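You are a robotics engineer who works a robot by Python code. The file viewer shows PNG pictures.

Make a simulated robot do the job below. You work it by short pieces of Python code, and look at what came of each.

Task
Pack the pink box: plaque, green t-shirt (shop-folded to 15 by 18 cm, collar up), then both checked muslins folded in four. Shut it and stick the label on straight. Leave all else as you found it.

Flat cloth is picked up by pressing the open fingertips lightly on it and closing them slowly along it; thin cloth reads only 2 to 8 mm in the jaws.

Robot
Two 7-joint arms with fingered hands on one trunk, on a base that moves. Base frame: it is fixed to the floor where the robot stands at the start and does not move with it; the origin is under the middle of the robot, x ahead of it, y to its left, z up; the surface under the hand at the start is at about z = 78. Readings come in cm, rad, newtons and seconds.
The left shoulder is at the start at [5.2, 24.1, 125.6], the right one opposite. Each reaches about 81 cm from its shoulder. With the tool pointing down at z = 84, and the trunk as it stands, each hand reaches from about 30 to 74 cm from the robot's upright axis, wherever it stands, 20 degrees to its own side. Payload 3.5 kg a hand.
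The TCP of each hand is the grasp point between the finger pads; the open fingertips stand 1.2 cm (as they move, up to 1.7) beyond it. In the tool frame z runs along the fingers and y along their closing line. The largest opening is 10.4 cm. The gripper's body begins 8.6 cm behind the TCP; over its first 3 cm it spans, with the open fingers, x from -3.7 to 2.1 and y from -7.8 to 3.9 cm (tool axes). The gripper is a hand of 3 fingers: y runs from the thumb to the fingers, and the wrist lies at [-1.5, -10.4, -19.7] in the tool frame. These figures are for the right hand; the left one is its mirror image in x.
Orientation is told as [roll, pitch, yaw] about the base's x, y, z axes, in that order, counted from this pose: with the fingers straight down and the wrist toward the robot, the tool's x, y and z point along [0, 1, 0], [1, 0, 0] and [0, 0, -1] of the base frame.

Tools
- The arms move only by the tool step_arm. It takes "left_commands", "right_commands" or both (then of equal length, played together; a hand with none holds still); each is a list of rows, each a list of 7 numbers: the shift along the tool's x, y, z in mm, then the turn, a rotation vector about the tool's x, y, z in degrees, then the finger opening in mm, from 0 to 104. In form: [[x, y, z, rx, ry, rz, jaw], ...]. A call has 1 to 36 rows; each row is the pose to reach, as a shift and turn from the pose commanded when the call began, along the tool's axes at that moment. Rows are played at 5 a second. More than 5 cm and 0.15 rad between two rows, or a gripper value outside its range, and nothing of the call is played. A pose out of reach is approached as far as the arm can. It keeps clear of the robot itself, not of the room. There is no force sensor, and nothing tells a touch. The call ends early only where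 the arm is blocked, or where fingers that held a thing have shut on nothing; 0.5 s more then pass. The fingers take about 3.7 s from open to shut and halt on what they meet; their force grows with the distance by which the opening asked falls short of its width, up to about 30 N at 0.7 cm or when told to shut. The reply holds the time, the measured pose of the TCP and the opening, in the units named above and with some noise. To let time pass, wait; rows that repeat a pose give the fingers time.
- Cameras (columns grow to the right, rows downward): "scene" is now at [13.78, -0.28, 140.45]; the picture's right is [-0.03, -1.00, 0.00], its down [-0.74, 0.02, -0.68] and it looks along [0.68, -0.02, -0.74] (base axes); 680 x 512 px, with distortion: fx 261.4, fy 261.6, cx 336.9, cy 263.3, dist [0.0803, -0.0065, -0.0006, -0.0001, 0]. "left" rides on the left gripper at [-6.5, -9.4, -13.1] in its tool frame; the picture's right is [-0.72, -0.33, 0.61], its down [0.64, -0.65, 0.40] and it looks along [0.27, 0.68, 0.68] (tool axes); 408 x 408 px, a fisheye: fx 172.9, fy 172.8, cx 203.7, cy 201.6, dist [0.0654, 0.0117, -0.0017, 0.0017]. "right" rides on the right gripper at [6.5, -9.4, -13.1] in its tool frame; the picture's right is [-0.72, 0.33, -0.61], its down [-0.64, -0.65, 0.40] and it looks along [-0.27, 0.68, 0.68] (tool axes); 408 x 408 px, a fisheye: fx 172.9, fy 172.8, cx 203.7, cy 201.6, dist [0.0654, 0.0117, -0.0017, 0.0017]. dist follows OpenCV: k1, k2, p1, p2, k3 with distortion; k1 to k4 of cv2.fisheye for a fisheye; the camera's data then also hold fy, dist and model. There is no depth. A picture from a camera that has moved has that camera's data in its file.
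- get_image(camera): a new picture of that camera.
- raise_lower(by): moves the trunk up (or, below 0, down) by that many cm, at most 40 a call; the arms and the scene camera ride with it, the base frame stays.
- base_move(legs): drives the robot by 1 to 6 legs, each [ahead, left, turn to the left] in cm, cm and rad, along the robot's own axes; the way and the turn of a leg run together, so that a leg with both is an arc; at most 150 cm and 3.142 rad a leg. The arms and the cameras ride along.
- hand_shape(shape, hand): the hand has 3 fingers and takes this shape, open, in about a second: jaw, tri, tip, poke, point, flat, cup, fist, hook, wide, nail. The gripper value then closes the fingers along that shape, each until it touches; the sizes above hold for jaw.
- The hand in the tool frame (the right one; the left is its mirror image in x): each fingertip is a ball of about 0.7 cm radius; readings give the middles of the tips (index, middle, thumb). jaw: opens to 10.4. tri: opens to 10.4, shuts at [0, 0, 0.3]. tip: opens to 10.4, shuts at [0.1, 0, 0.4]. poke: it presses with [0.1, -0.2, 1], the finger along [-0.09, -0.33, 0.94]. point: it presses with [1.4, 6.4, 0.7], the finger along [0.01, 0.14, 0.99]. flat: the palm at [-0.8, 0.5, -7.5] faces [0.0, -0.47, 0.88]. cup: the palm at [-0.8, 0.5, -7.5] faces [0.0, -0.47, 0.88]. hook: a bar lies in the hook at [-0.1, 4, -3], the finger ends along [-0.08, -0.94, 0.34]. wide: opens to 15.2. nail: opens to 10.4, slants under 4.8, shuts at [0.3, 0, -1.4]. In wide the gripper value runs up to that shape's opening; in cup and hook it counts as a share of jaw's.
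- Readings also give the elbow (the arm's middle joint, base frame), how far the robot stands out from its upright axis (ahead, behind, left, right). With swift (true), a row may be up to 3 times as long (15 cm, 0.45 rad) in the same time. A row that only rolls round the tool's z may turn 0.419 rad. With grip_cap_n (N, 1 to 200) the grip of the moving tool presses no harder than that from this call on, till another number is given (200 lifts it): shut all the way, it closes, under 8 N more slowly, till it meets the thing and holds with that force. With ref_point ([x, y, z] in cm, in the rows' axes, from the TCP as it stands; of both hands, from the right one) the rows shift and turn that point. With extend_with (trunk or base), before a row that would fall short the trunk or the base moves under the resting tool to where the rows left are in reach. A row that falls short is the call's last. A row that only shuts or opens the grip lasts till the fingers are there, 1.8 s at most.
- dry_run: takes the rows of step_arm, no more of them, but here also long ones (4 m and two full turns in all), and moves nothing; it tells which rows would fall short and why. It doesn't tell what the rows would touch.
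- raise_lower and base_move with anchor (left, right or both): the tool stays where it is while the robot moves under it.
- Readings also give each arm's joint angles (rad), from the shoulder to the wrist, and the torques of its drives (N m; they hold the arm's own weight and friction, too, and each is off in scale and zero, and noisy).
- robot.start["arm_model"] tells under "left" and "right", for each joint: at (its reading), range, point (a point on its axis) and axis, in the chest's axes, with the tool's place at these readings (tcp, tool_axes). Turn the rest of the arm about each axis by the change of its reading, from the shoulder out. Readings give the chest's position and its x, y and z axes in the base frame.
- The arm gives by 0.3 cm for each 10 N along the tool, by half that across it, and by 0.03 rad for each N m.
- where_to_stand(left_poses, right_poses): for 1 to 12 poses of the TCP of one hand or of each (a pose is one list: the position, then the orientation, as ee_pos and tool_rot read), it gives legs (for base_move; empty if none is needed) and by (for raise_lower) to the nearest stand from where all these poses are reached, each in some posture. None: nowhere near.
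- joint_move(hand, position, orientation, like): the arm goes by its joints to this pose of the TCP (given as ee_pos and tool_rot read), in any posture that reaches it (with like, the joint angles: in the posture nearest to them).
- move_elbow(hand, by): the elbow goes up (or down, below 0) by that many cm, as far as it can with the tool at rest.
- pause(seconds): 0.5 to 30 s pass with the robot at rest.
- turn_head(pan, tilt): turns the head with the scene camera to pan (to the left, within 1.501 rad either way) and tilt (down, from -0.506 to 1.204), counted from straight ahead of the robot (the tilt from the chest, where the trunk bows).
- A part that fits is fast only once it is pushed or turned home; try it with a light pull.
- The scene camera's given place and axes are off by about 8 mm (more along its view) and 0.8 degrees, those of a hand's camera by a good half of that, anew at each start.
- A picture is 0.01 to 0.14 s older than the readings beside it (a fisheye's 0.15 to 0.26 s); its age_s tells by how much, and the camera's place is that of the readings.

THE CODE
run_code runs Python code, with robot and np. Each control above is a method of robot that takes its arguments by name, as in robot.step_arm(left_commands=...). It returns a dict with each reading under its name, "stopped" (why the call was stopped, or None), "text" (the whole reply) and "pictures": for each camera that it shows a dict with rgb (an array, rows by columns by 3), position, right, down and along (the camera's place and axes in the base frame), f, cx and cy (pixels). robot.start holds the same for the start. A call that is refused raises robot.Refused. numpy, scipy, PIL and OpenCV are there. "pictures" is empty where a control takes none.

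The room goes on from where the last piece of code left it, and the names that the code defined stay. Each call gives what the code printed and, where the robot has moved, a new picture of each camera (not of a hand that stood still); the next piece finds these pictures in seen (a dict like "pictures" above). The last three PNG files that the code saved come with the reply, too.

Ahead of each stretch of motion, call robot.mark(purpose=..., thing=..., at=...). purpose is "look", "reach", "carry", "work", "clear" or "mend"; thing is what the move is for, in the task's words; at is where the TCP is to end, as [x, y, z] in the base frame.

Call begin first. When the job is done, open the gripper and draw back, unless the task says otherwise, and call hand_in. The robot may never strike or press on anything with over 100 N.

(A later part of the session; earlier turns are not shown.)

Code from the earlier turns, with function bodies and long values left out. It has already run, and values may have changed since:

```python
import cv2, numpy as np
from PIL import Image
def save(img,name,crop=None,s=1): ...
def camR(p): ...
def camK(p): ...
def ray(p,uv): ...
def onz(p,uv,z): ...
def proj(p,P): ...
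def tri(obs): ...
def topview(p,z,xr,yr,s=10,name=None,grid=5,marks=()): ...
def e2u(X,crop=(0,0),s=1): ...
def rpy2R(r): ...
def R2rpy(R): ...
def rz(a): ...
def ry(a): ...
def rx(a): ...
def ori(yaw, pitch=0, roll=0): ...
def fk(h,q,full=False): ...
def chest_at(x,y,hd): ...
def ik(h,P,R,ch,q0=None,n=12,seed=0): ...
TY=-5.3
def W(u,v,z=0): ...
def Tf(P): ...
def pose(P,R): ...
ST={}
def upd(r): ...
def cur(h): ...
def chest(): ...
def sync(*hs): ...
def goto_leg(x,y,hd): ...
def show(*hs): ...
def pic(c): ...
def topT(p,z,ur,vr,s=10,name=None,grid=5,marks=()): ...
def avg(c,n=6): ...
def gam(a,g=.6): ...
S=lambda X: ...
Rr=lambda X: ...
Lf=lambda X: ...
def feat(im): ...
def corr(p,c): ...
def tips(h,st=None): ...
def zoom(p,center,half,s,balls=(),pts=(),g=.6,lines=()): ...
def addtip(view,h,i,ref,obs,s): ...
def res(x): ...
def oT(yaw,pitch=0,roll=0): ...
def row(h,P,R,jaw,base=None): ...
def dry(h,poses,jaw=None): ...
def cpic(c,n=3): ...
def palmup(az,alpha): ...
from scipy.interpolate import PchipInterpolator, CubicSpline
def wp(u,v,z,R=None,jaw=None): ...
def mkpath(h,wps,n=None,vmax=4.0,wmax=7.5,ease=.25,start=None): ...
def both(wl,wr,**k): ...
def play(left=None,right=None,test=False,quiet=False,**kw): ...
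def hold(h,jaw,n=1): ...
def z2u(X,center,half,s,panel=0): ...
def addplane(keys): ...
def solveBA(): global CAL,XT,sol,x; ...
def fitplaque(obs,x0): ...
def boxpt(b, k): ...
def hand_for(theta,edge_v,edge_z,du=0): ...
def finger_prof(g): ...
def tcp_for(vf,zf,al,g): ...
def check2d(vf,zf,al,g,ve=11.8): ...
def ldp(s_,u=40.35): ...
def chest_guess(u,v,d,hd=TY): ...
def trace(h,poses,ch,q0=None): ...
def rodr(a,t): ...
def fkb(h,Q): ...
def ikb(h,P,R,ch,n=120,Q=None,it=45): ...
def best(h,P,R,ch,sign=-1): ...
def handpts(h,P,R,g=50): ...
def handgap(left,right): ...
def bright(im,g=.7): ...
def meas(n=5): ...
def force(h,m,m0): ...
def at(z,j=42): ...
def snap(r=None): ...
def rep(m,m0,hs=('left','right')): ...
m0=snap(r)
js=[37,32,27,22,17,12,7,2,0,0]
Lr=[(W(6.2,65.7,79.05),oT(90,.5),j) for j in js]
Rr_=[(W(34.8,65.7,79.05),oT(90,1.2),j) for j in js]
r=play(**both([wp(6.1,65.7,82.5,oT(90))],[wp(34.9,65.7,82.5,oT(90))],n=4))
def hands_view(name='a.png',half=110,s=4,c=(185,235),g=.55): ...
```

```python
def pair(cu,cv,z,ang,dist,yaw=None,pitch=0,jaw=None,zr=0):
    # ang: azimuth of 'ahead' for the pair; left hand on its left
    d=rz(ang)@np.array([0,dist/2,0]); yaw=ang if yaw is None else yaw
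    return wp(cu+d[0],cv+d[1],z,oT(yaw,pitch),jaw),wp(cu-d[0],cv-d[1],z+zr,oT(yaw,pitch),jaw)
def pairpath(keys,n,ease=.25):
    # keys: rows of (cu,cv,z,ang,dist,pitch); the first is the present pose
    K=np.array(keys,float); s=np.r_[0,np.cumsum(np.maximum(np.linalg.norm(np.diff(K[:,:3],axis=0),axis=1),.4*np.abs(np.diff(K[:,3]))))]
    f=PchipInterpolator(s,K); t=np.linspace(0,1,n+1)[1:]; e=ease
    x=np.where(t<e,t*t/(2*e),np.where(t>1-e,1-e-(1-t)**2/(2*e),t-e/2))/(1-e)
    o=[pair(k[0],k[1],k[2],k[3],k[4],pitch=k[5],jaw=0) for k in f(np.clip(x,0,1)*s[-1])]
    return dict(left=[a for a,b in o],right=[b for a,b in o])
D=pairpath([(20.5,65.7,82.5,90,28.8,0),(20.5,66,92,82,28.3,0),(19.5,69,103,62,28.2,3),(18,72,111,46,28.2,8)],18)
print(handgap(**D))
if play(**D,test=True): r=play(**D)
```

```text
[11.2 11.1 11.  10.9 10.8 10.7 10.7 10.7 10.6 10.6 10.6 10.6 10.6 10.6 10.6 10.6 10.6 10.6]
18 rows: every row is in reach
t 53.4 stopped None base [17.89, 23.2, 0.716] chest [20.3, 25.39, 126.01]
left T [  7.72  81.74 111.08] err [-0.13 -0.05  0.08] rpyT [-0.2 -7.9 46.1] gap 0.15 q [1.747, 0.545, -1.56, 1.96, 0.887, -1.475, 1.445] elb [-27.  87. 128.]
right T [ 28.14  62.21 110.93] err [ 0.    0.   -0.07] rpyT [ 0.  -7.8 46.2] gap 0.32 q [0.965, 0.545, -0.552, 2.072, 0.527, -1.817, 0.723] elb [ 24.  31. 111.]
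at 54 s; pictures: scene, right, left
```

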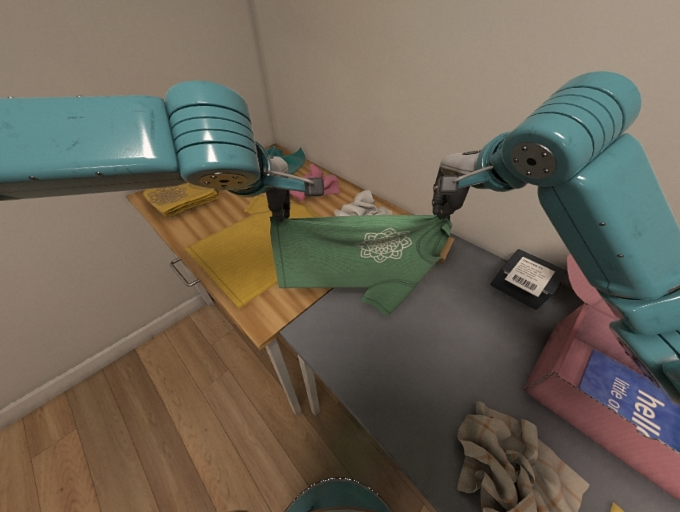

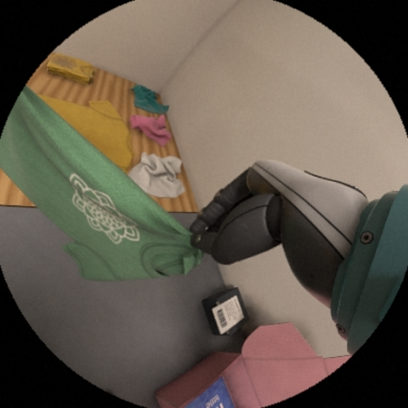

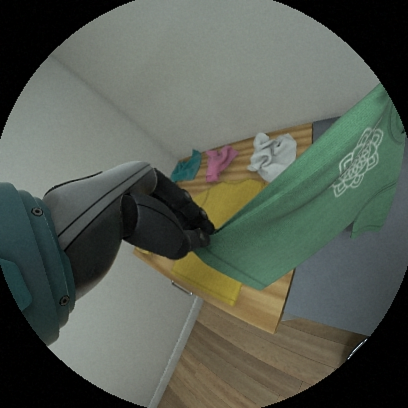

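```python
b=W(-26,64); r=upd(robot.base_move(legs=[goto_leg(b[0],b[1],np.radians(TY))])); sync(); show()
C9={c:cpic(c,2) for c in ('scene','left','right')}
Image.fromarray(zoom(C9['scene'],(365,260),110,6)).save('a.png')
hands_view('b.png',half=200,s=2)
```

```text
t 56.5 stopped None base [16.78, 49.94, -0.094] chest [19.67, 49.79, 126.01]
left T [ 26.31  72.67 111.05] err [0. 0. 0.] rpyT [-0.3 -7.9 -0.4] gap 0.15 q [1.745, 0.543, -1.56, 1.958, 0.885, -1.475, 1.447] elb [  6. 101. 128.]
right T [ 26.15  44.46 110.97] err [0. 0. 0.] rpyT [ 0.  -7.8 -0.8] gap 0.3 q [0.967, 0.543, -0.552, 2.072, 0.522, -1.82, 0.73] elb [  1.  26. 111.]
at 57 s; pictures: scene, right, left, a.png, b.png
```

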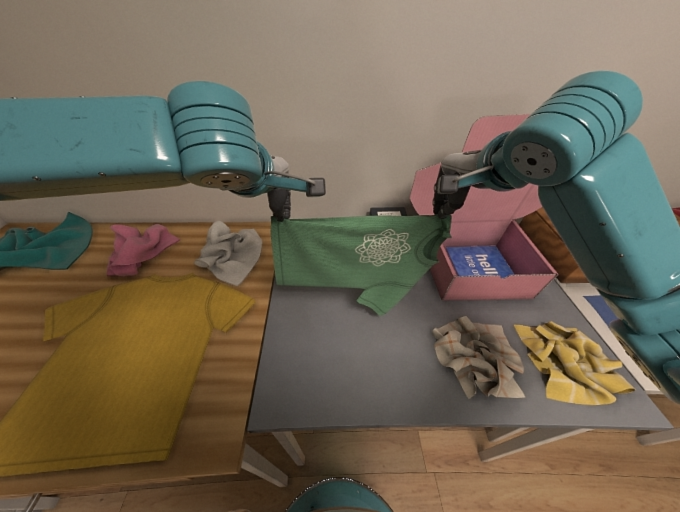

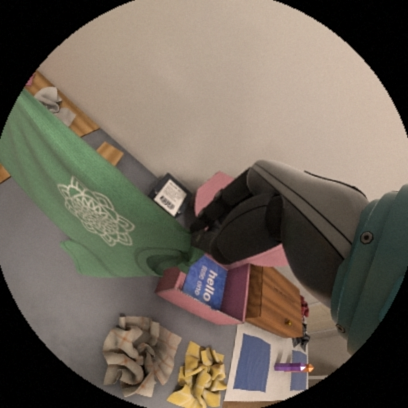

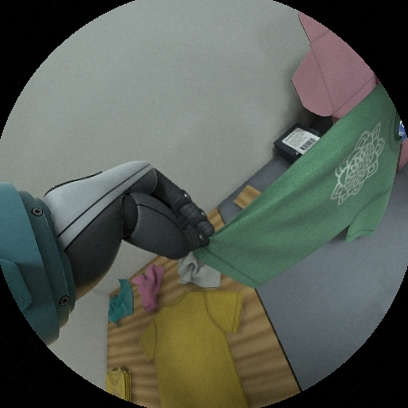

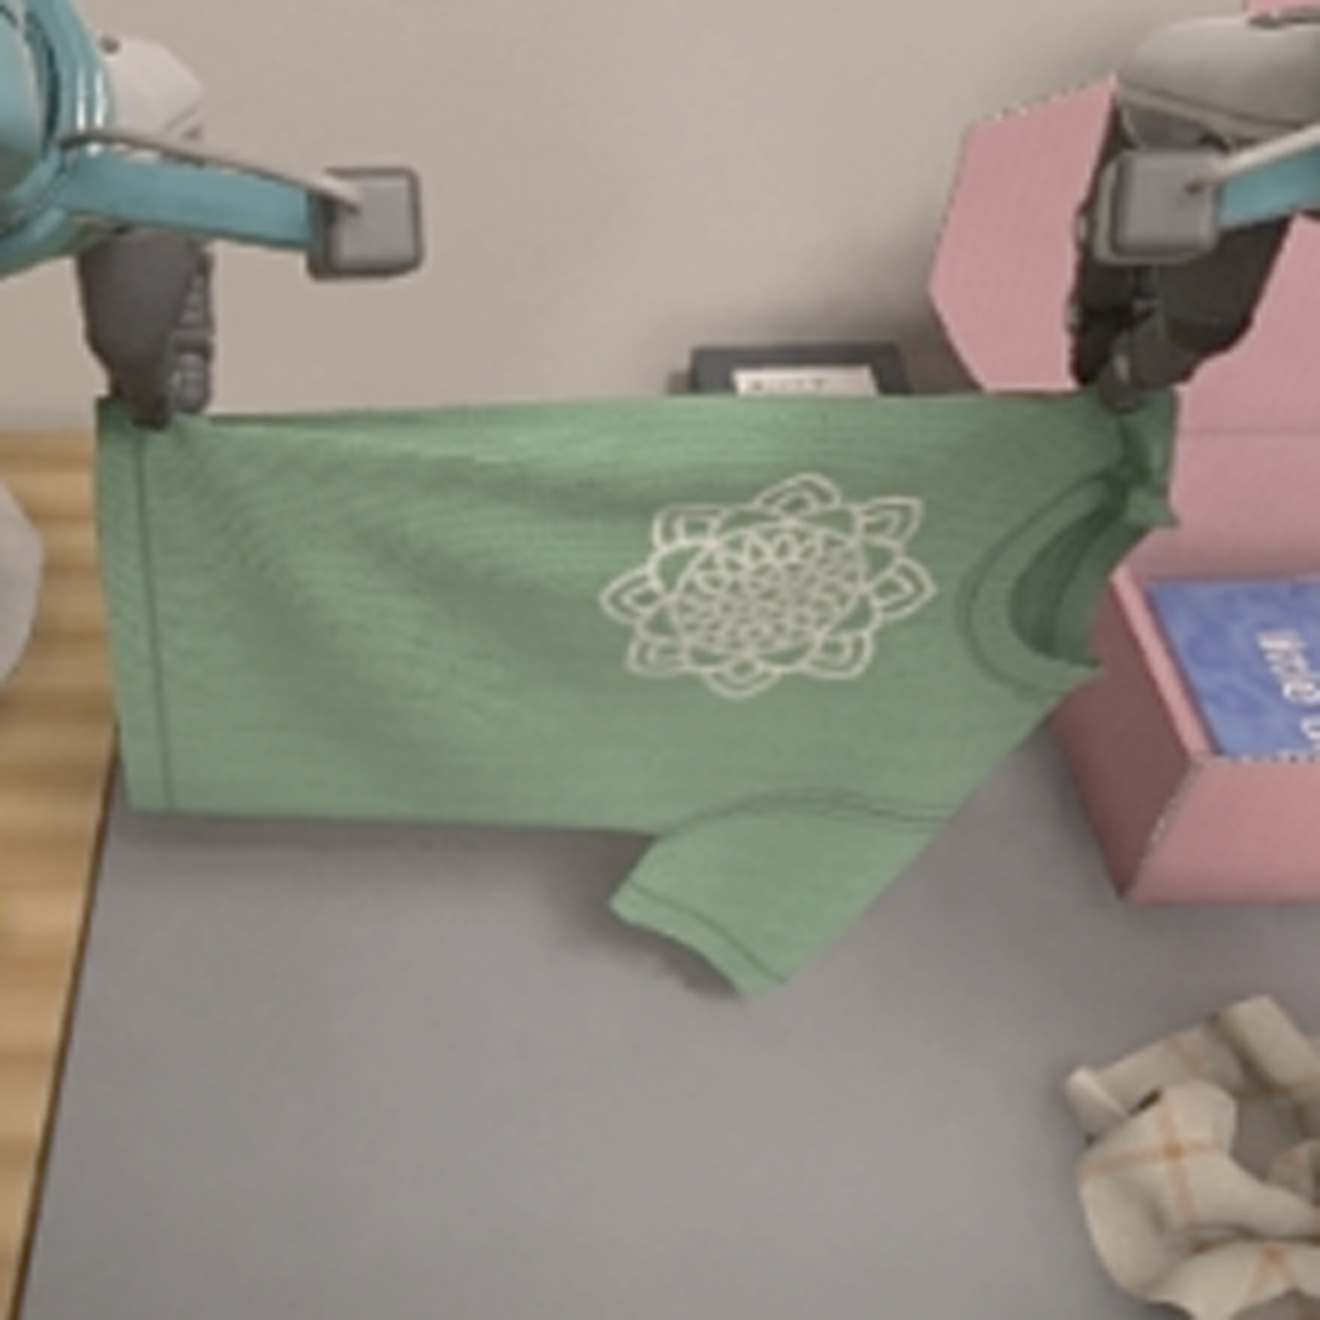

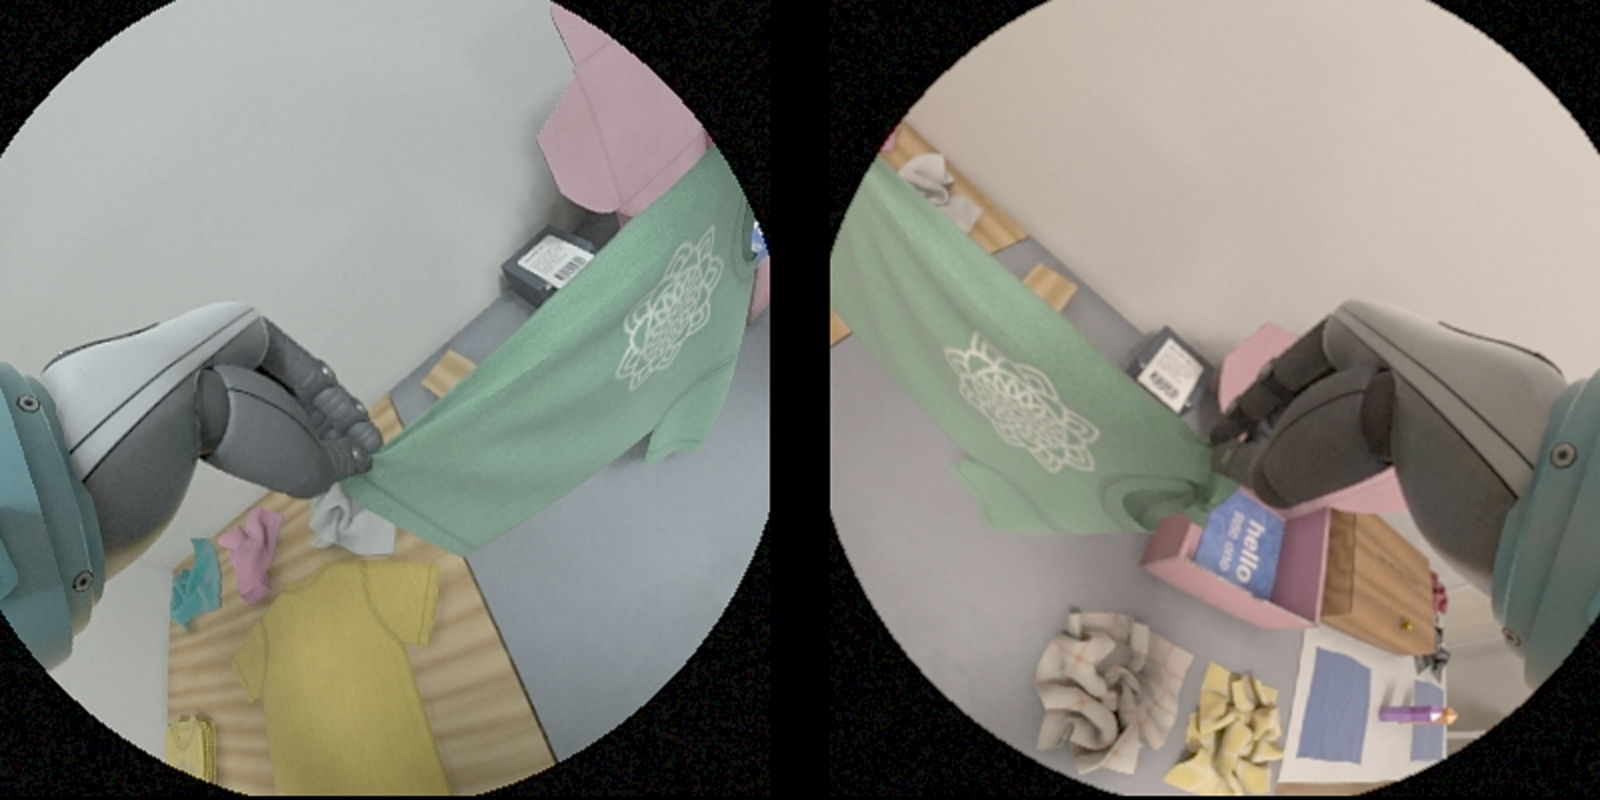

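```python
X,r_=tri([(C9['scene'],z2u((745,995),(365,260),110,6)),(C9['right'],z2u((995,533),(185,210),200,2,1)),(C9['left'],z2u((690,452),(223,210),200,2))]); print(Tf(X),r_)
A=pairpath([(26.2,58.55,111,0,28.2,8),(36,61,111.3,0,28.2,8),(42,62,110.5,0,28.2,8)],8)
B=pairpath([(42,62,110.5,0,28.2,8),(37,62,105.5,0,28.2,8),(24,62,93.3,0,28.2,8),(11.5,62,81.8,0,28.2,8),(8.8,62,80.2,0,28.2,8)],22,ease=.2)
D={h:A[h]+B[h] for h in A}
if play(**D,test=True): r=play(**D)
```

```text
[23.65 51.72 79.8 ] [0.8360536775118806, 1.001729691935319, 0.3103126369530708]
30 rows: every row is in reach
t 63.3 stopped None base [16.79, 49.97, -0.094] chest [19.67, 49.8, 125.97]
left T [ 8.77 76.14 80.22] err [-0.03  0.04  0.02] rpyT [ 0.2 -8.  -0. ] gap 0.15 q [1.005, 0.6, -1.993, 2.098, -0.108, -1.501, 1.929] elb [ -1. 103. 109.]
right T [ 8.77 48.   80.22] err [-0.03  0.1   0.02] rpyT [ 0.  -8.1 -0.1] gap 0.3 q [0.07, 0.67, -0.897, 2.143, -0.321, -1.194, 1.152] elb [-20.  23. 101.]
at 63 s; pictures: scene, right, left
```

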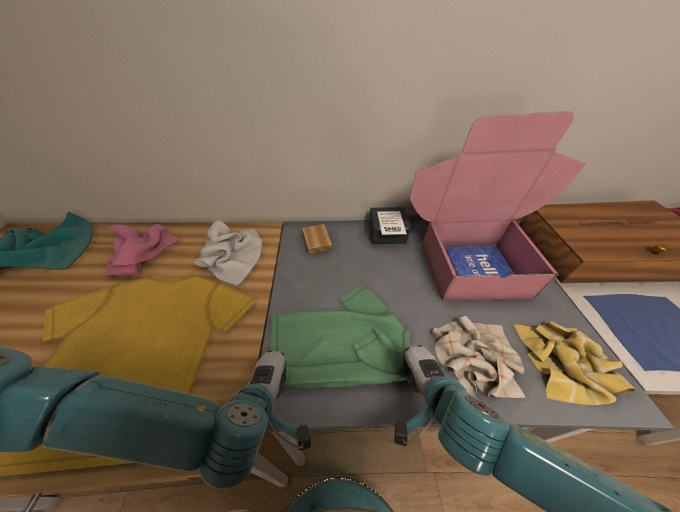

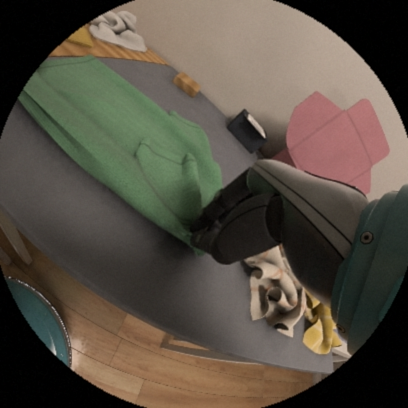

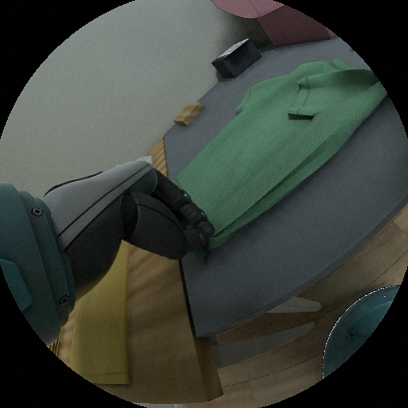

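```python
def tops(ur,vr,z=78.3,s=14,cams=('scene','left','right'),name='a.png',g=.7,vertical=False,n=2):
    ims=[gam(topT(cpic(c,n),z,ur,vr,s),g) for c in cams]
    Image.fromarray(np.vstack(ims) if vertical else np.hstack(ims)).save(name)
tops((0,42),(38,84),s=20,cams=('scene',),n=4)
hands_view('b.png',half=180,s=2.5 if 0 else 2)
```

```text
at 63 s; pictures: a.png, b.png
```

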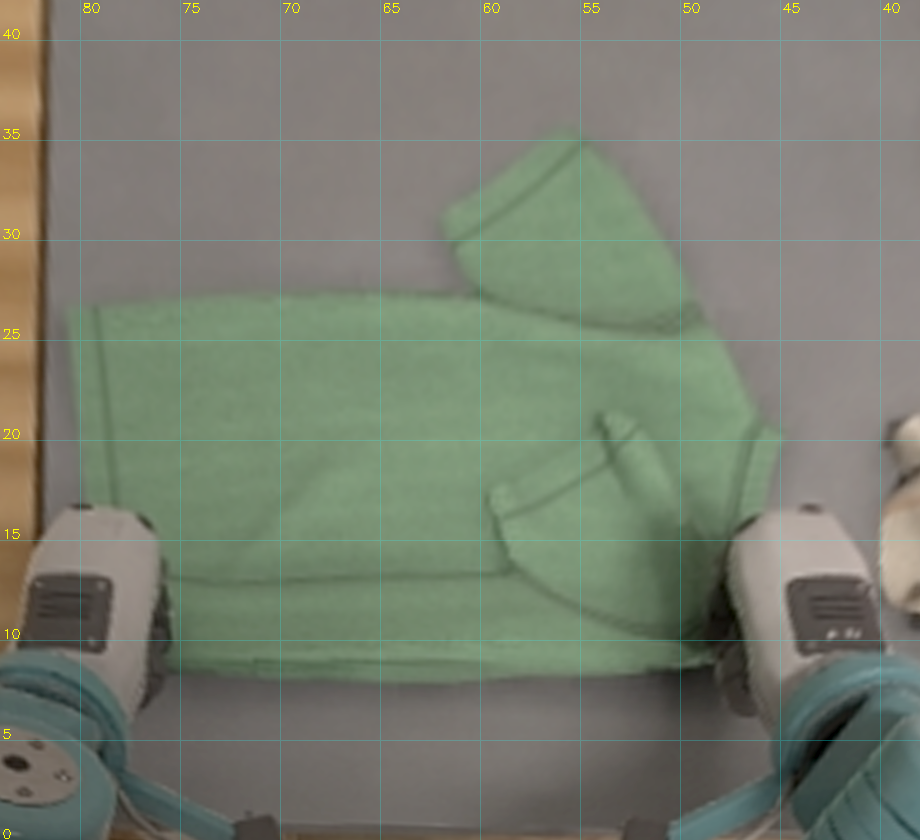

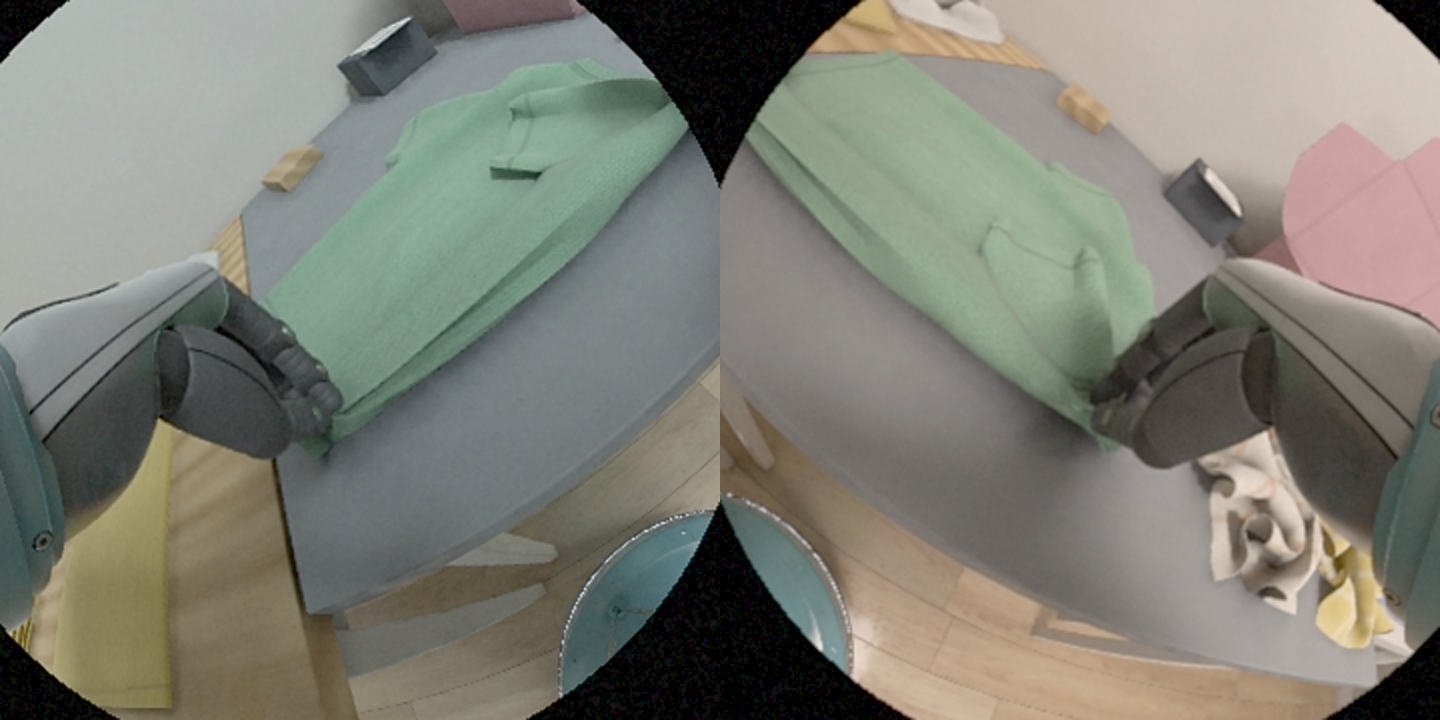

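```python
robot.mark(purpose='clear',thing='green t-shirt',at=list(W(8.5,48,85)))
rel=dict(left=[(W(8.7,76.1,80.4),oT(0,8),14),(W(8.6,76.1,80.7),oT(0,8),26),(W(8.5,76.1,81.2),oT(0,8),30),(W(8.5,76.1,81.8),oT(0,8),30)],
         right=[(W(8.7,47.9,80.4),oT(0,8),14),(W(8.6,47.9,80.7),oT(0,8),26),(W(8.5,47.9,81.2),oT(0,8),30),(W(8.5,47.9,81.8),oT(0,8),30)])
r=play(**rel)
robot.mark(purpose='reach',thing='green t-shirt',at=list(W(32.3,56.3,79.1)))
D=both([wp(9.5,76.5,86,oT(0,6)),wp(24.5,78,85.5,oT(0,0),26)],[wp(10.5,48.5,86,oT(0,6)),wp(32.3,56,85.5,oT(0,0),28)],vmax=3.5)
print(handgap(**D))
if play(**D,test=True): r=play(**D)
```

```text
t 64.6 stopped None base [16.79, 49.97, -0.094] chest [19.68, 49.8, 125.96]
left T [ 8.51 76.11 81.83] err [0.01 0.01 0.03] rpyT [ 0.3 -8.  -0.1] gap 3.14 q [1.019, 0.616, -1.977, 2.159, -0.091, -1.541, 1.904] elb [ -1. 104. 109.]
right T [ 8.52 47.9  81.79] err [ 0.02  0.   -0.01] rpyT [-0.  -8.1 -0.2] gap 2.95 q [0.07, 0.682, -0.887, 2.204, -0.302, -1.241, 1.131] elb [-20.  23. 101.]
[10.6 10.5 10.3  9.8  9.3  8.7  8.2  7.8  7.5  7.3  7.3]
11 rows: every row is in reach
t 67.2 stopped None base [16.78, 49.97, -0.094] chest [19.67, 49.79, 125.95]
left T [24.54 78.01 85.53] err [0.04 0.01 0.03] rpyT [ 0.3 -0.3  0.1] gap 2.71 q [1.286, 0.606, -1.78, 1.754, 0.471, -1.117, 1.539] elb [  3. 103. 116.]
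right T [32.35 56.04 85.54] err [0.05 0.04 0.04] rpyT [-0.1 -0.1 -0.1] gap 2.87 q [0.784, 0.154, -0.812, 1.293, 0.15, -1.216, 0.757] elb [ -0.  38. 104.]
at 67 s; pictures: scene, right, left
```

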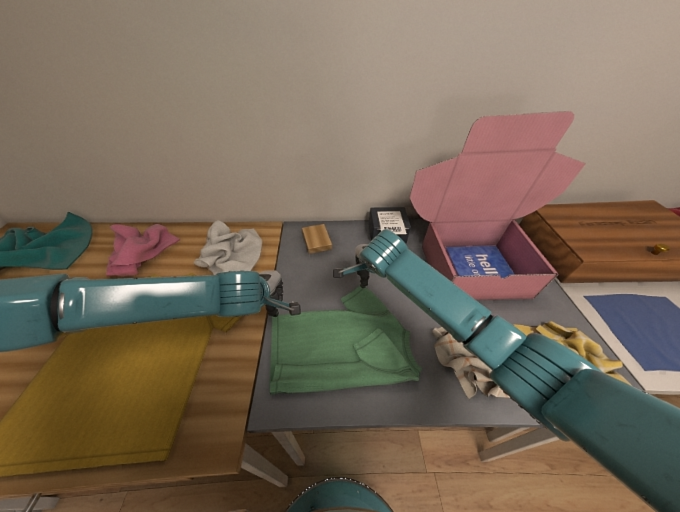

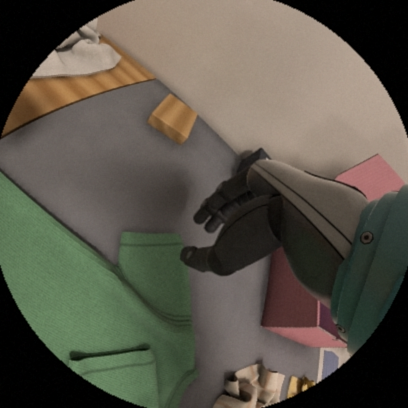

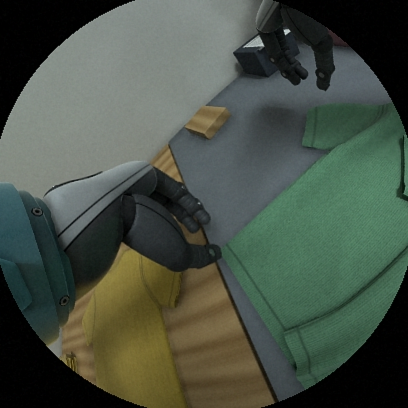

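```python
tops((0,42),(38,84),s=20,cams=('scene',),n=4)
Image.fromarray(np.hstack([gam(topT(cpic('left'),78.25,(2,40),(58,84),24,marks=Tf(tips('left')))),gam(topT(cpic('right'),78.25,(2,40),(42,70),24,marks=Tf(tips('right'))))])).save('b.png')
```

```text
at 67 s; pictures: a.png, b.png
```

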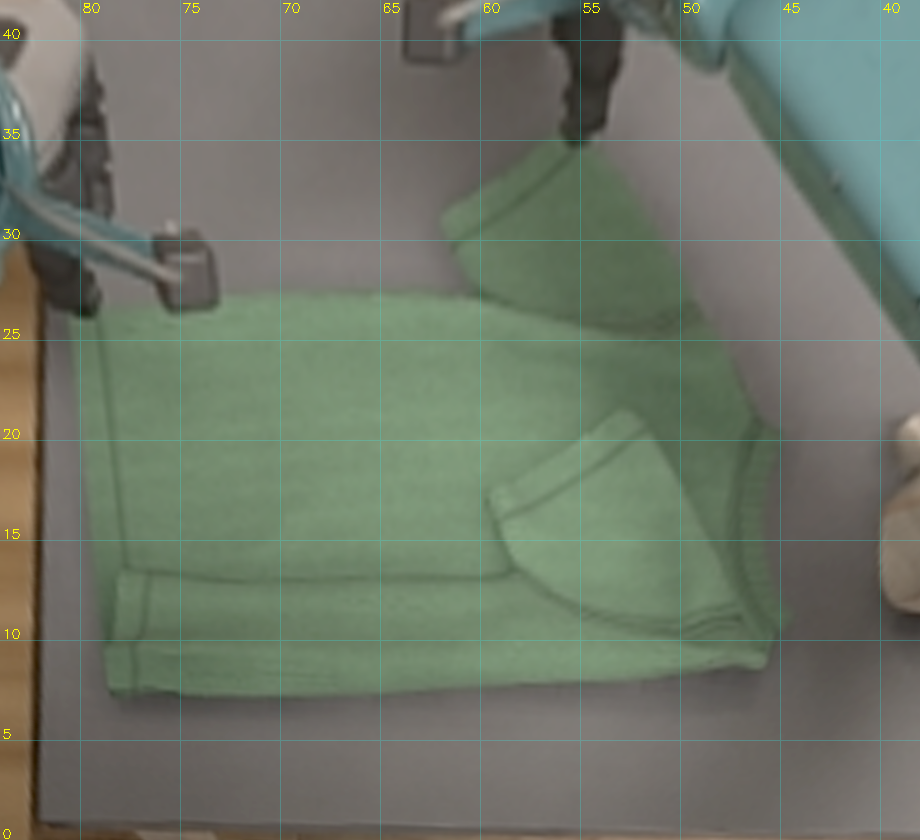

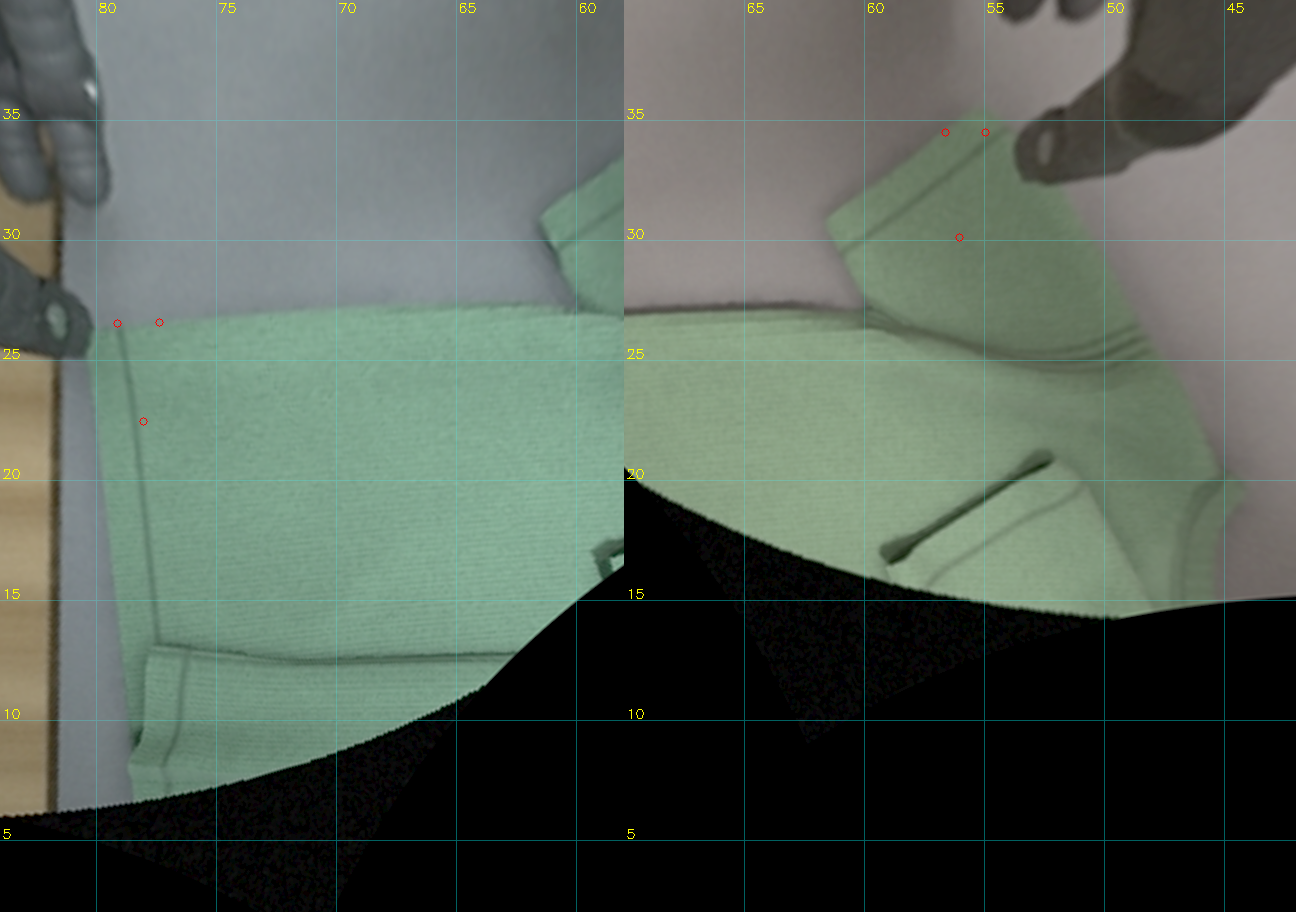

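```python
D=both([wp(23.9,78.1,79.9,oT(0,.5))],[wp(32.0,55.7,79.9,oT(0,1.2))],n=4)
D['left']+=[(W(23.9,78.1,z),oT(0,.5),26) for z in (79.35,79.05)]; D['right']+=[(W(32,55.7,z),oT(0,1.2),28) for z in (79.35,79.05)]
m0=snap(); play(**D,quiet=True); rep(snap(),m0)
robot.mark(purpose='work',thing='green t-shirt',at=list(W(15.8,55.2,81.3)))
play(left=hold('left',0),right=hold('right',0),quiet=True); rep(snap(),m0)
D=both([wp(23,78.1,80.6,oT(0,4)),wp(21.3,78.0,82.4,oT(0,14))],[wp(30,55.7,82,oT(0,4)),wp(24,55.4,86.3,oT(0,14))],n=7)
r=play(**D)
```

```text
left [23.93 78.08 79.27] F [ 0.1 -0.1  4. ] [-1.62  0.37 -1.67 -0.13  0.24 -0.02 -0.02] [-0.68  2.04  0.41  1.1   2.    0.38  0.03 -2.1   0.27] 2.73
right [32.05 55.76 79.35] F [-0.6 -1.5  5.4] [-1.44 -1.33 -1.26 -1.87  0.44 -0.25 -0.12] [ 0.59  2.14  0.41 -1.1   2.14  0.39 -0.02 -2.23  0.36] 2.87
left [23.93 78.03 79.34] F [ 0.4 -1.1  5. ] [-2.49  1.24 -2.28 -0.37  0.28 -0.25 -0.02] [-0.55  0.32  0.4   0.96  0.24  0.34  0.13 -0.95  0.46] 0.0
right [31.98 55.8  79.37] F [-2.3 -0.8  7.4] [-2.1  -0.29 -1.17 -2.38  0.17 -0.3  -0.05] [ 0.68  0.22  0.44 -1.09  0.23  0.47 -0.1  -0.9   0.33] 0.0
t 73.0 stopped None base [16.79, 49.97, -0.094] chest [19.67, 49.79, 125.99]
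left T [21.3  77.97 82.41] err [-0.   -0.03  0.01] rpyT [ -0.1 -14.   -0.1] gap 0.0 q [1.1, 0.634, -1.845, 1.861, -0.045, -1.22, 1.81] elb [  1. 104. 111.]
right T [24.   55.38 86.34] err [-0.   -0.02  0.04] rpyT [  0.1 -14.1   0.1] gap 0.0 q [0.471, 0.337, -0.88, 1.815, -0.199, -1.243, 0.972] elb [-9. 32. 99.]
at 73 s; pictures: scene, right, left
```

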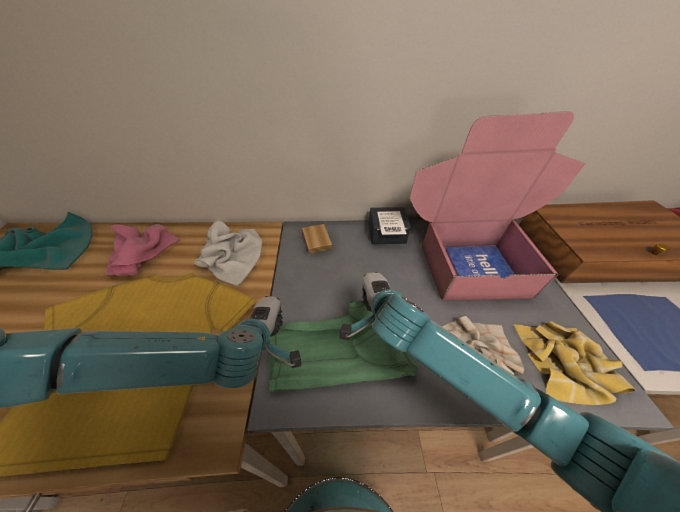

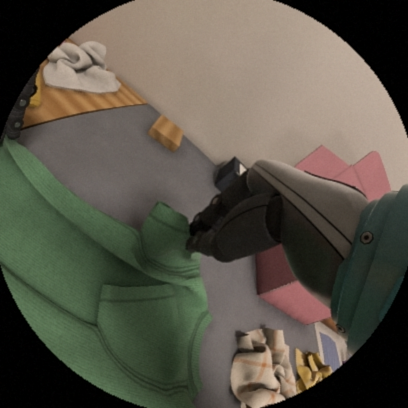

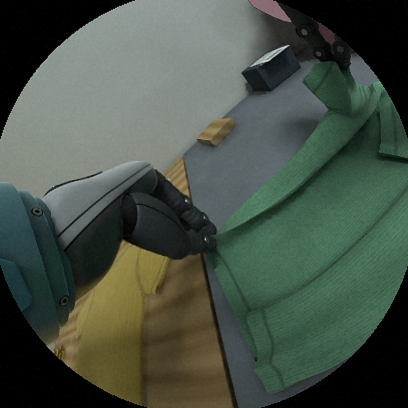

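```python
tops((0,42),(38,84),s=20,cams=('scene',),n=3)
hands_view('b.png',half=150,s=3,c=(185,280))
```

```text
at 80 s; pictures: a.png, b.png
```

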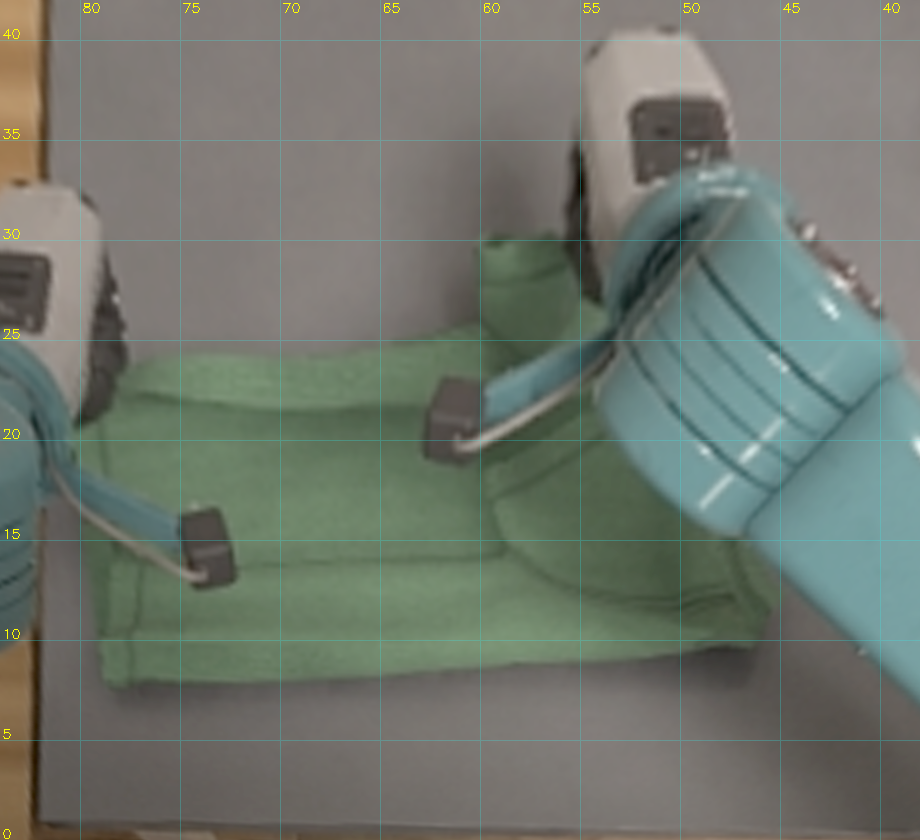

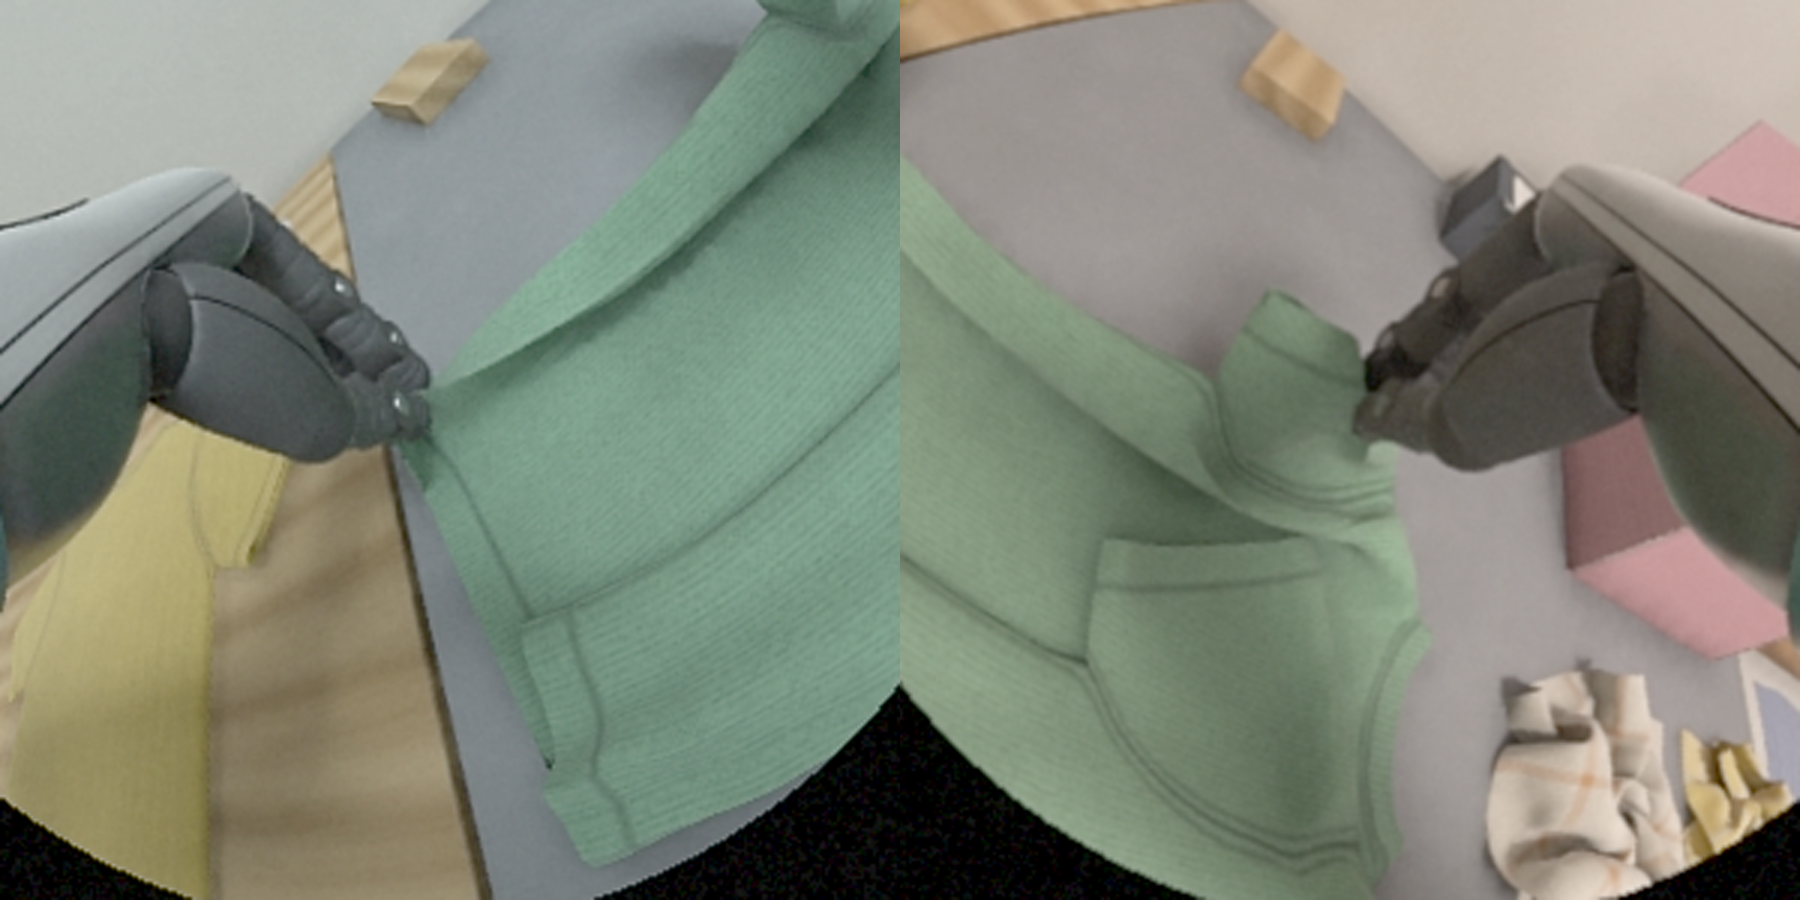

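```python
D=both([wp(20,77.9,82.6,oT(0,28)),wp(18.6,77.8,81.3,oT(0,40))],[wp(20.3,55.2,85,oT(0,28)),wp(16.6,55,81.6,oT(0,40))],n=8)
print(handgap(**D))
if play(**D,test=True): r=play(**D)
tops((0,42),(38,84),s=20,cams=('scene',),n=1)
hands_view('b.png',half=150,s=3,c=(185,280))
```

```text
[6.1 5.9 5.6 5.4 5.3 5.3 5.4 5.4]
8 rows: every row is in reach
t 85.9 stopped None base [16.79, 49.97, -0.094] chest [19.65, 49.8, 126.08]
left T [18.59 77.75 81.36] err [-0.01 -0.05  0.06] rpyT [  0.2 -40.1  -0.1] gap 0.0 q [0.864, 0.557, -1.967, 1.738, -0.733, -1.496, 2.098] elb [ -3. 102. 106.]
right T [16.63 54.98 81.6 ] err [ 0.03 -0.02  0.  ] rpyT [ -0.1 -40.    0.2] gap 0.0 q [0.119, 0.401, -1.025, 1.737, -1.171, -0.991, 1.616] elb [-19.  31.  97.]
at 86 s; pictures: scene, right, left, a.png, b.png
```

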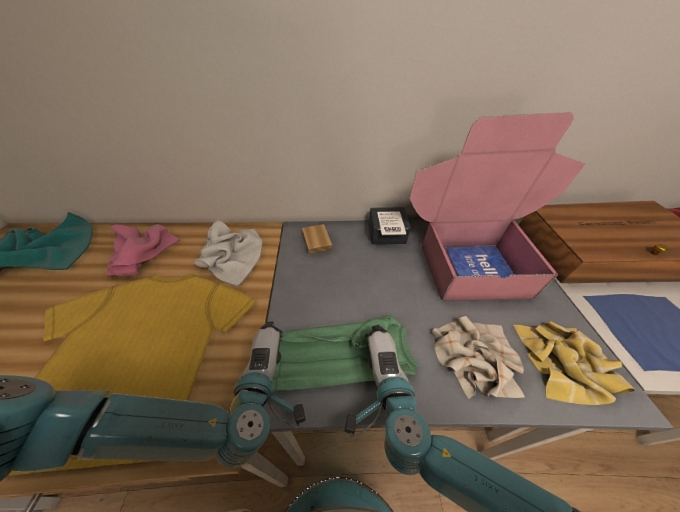

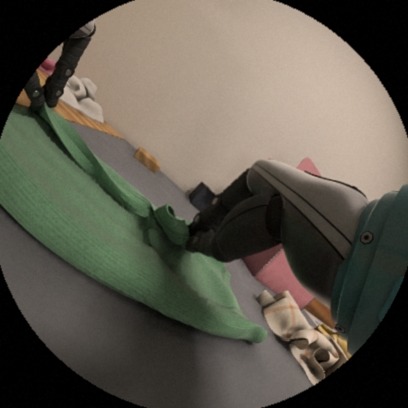

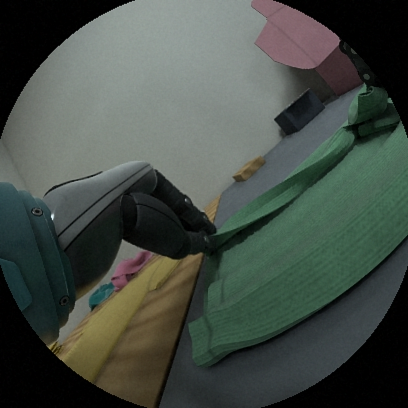

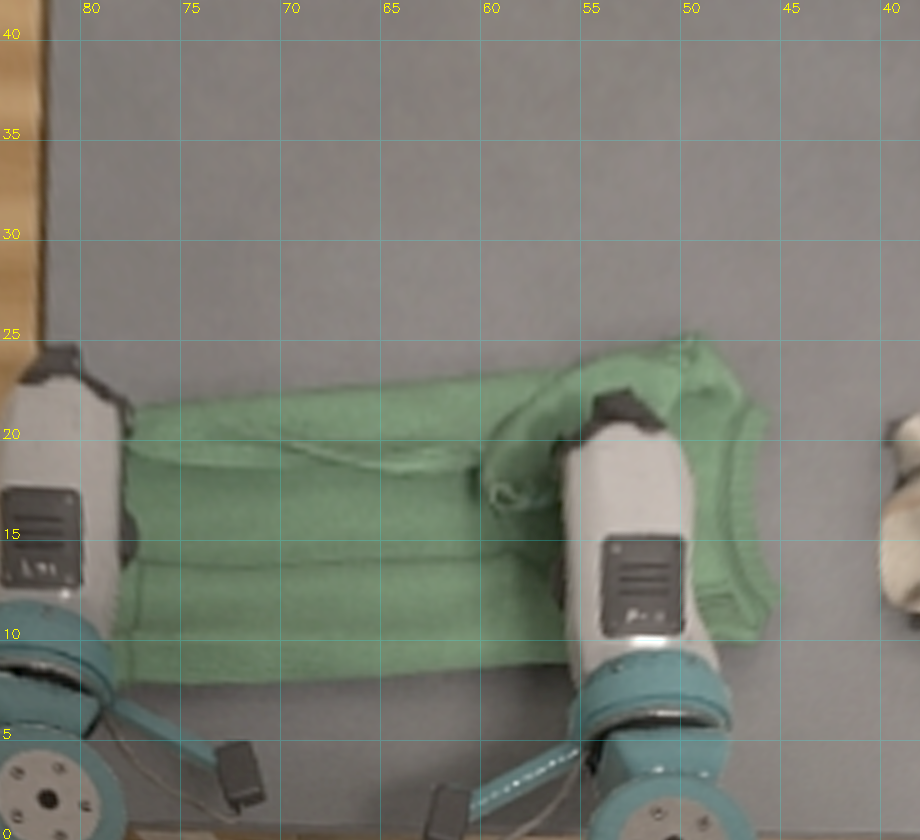

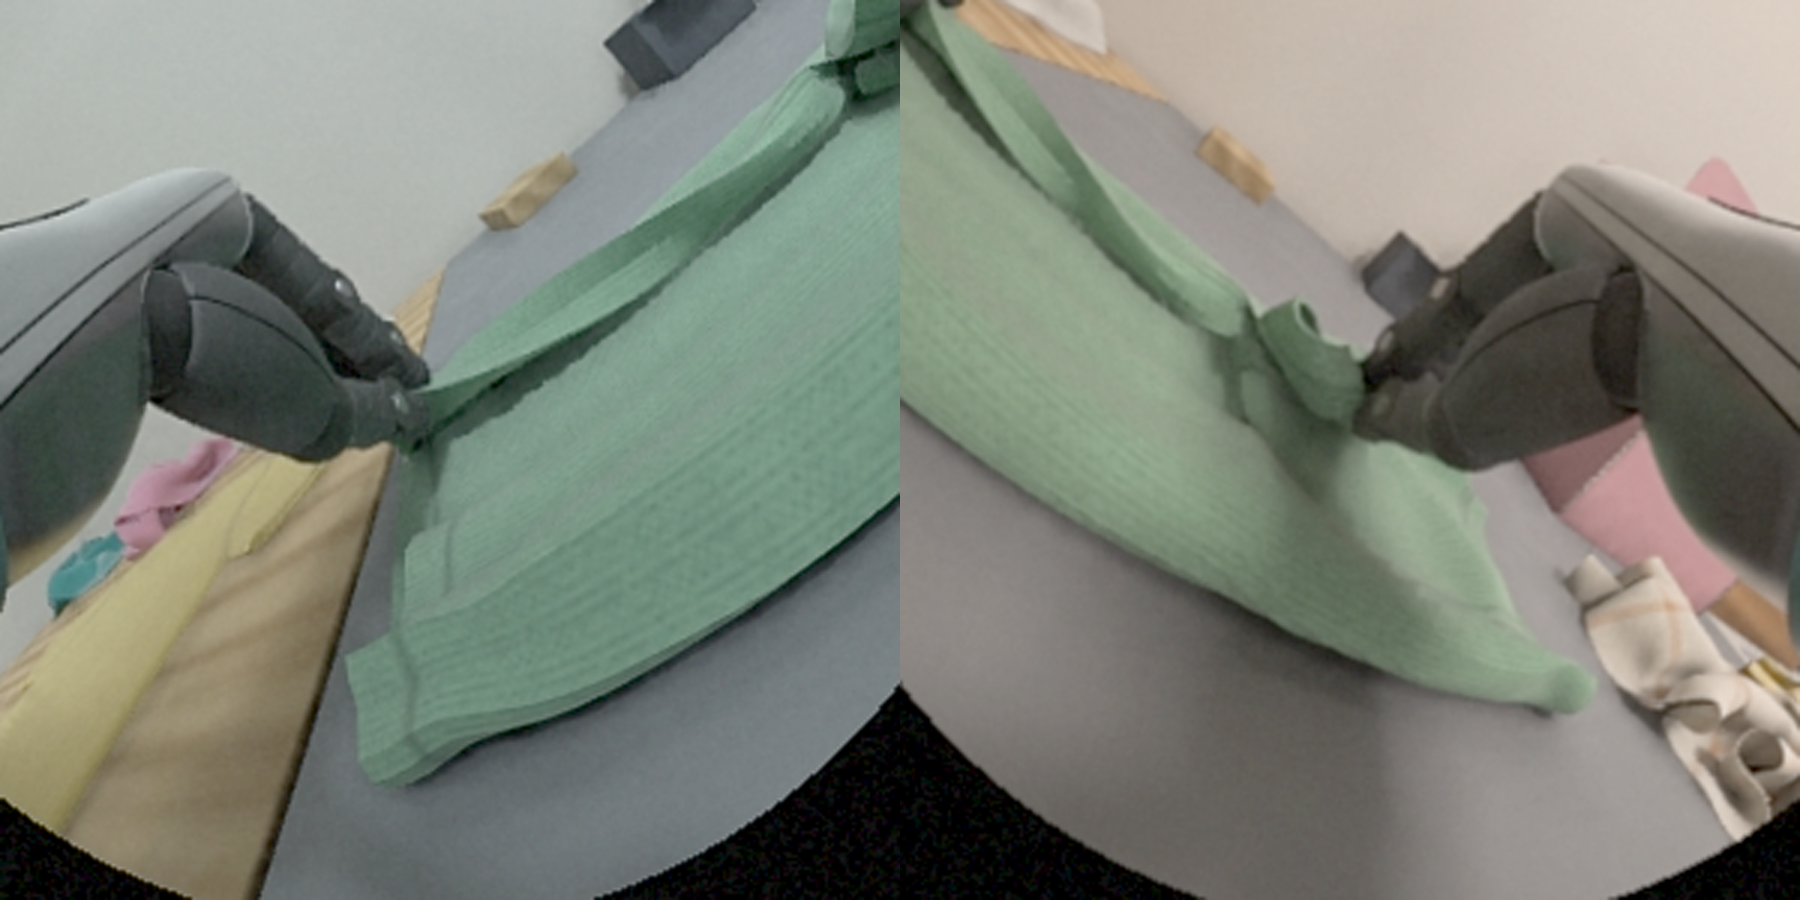

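```python
robot.mark(purpose='clear',thing='green t-shirt',at=list(W(11,52,88)))
Ls=[(18.4,77.8,81.5,14),(18.0,77.8,81.8,26),(17.2,77.8,82.1,36),(16,77.8,82.4,40),(14.3,77.9,82.8,40),(12.8,78.2,84,40),(12,78.6,86,40),(11.8,79,88,40)]
Rs=[(16.4,55,81.8,14),(16.0,55,82.1,26),(15.2,55,82.5,36),(14,55,82.8,40),(12.3,54.9,83.2,40),(10.8,54.5,84.4,40),(10.3,53.5,86.3,40),(10.5,52,88,40)]
pt=[40,40,40,40,39,36,31,25]
D=dict(left=[(W(*a[:3]),oT(0,p),a[3]) for a,p in zip(Ls,pt)],right=[(W(*a[:3]),oT(0,p),a[3]) for a,p in zip(Rs,pt)])
if play(**D,test=True): r=play(**D)
tops((0,32),(38,84),s=24,cams=('scene',),n=2)
hands_view('b.png',half=200,s=2,c=(185,230))
```

```text
8 rows: every row is in reach
t 88.7 stopped None base [16.79, 49.97, -0.094] chest [19.66, 49.8, 126.03]
left T [11.83 79.02 87.97] err [ 0.03  0.02 -0.03] rpyT [  0.2 -24.9  -0.1] gap 3.8 q [0.967, 0.752, -1.932, 2.271, -0.436, -1.613, 1.843] elb [ -3. 107. 110.]
right T [10.47 52.08 87.99] err [-0.03  0.08 -0.01] rpyT [  0.2 -24.9  -0.3] gap 3.98 q [0.033, 0.559, -0.951, 2.265, -0.695, -1.246, 1.161] elb [-21.  26.  99.]
at 89 s; pictures: scene, right, left, a.png, b.png
```

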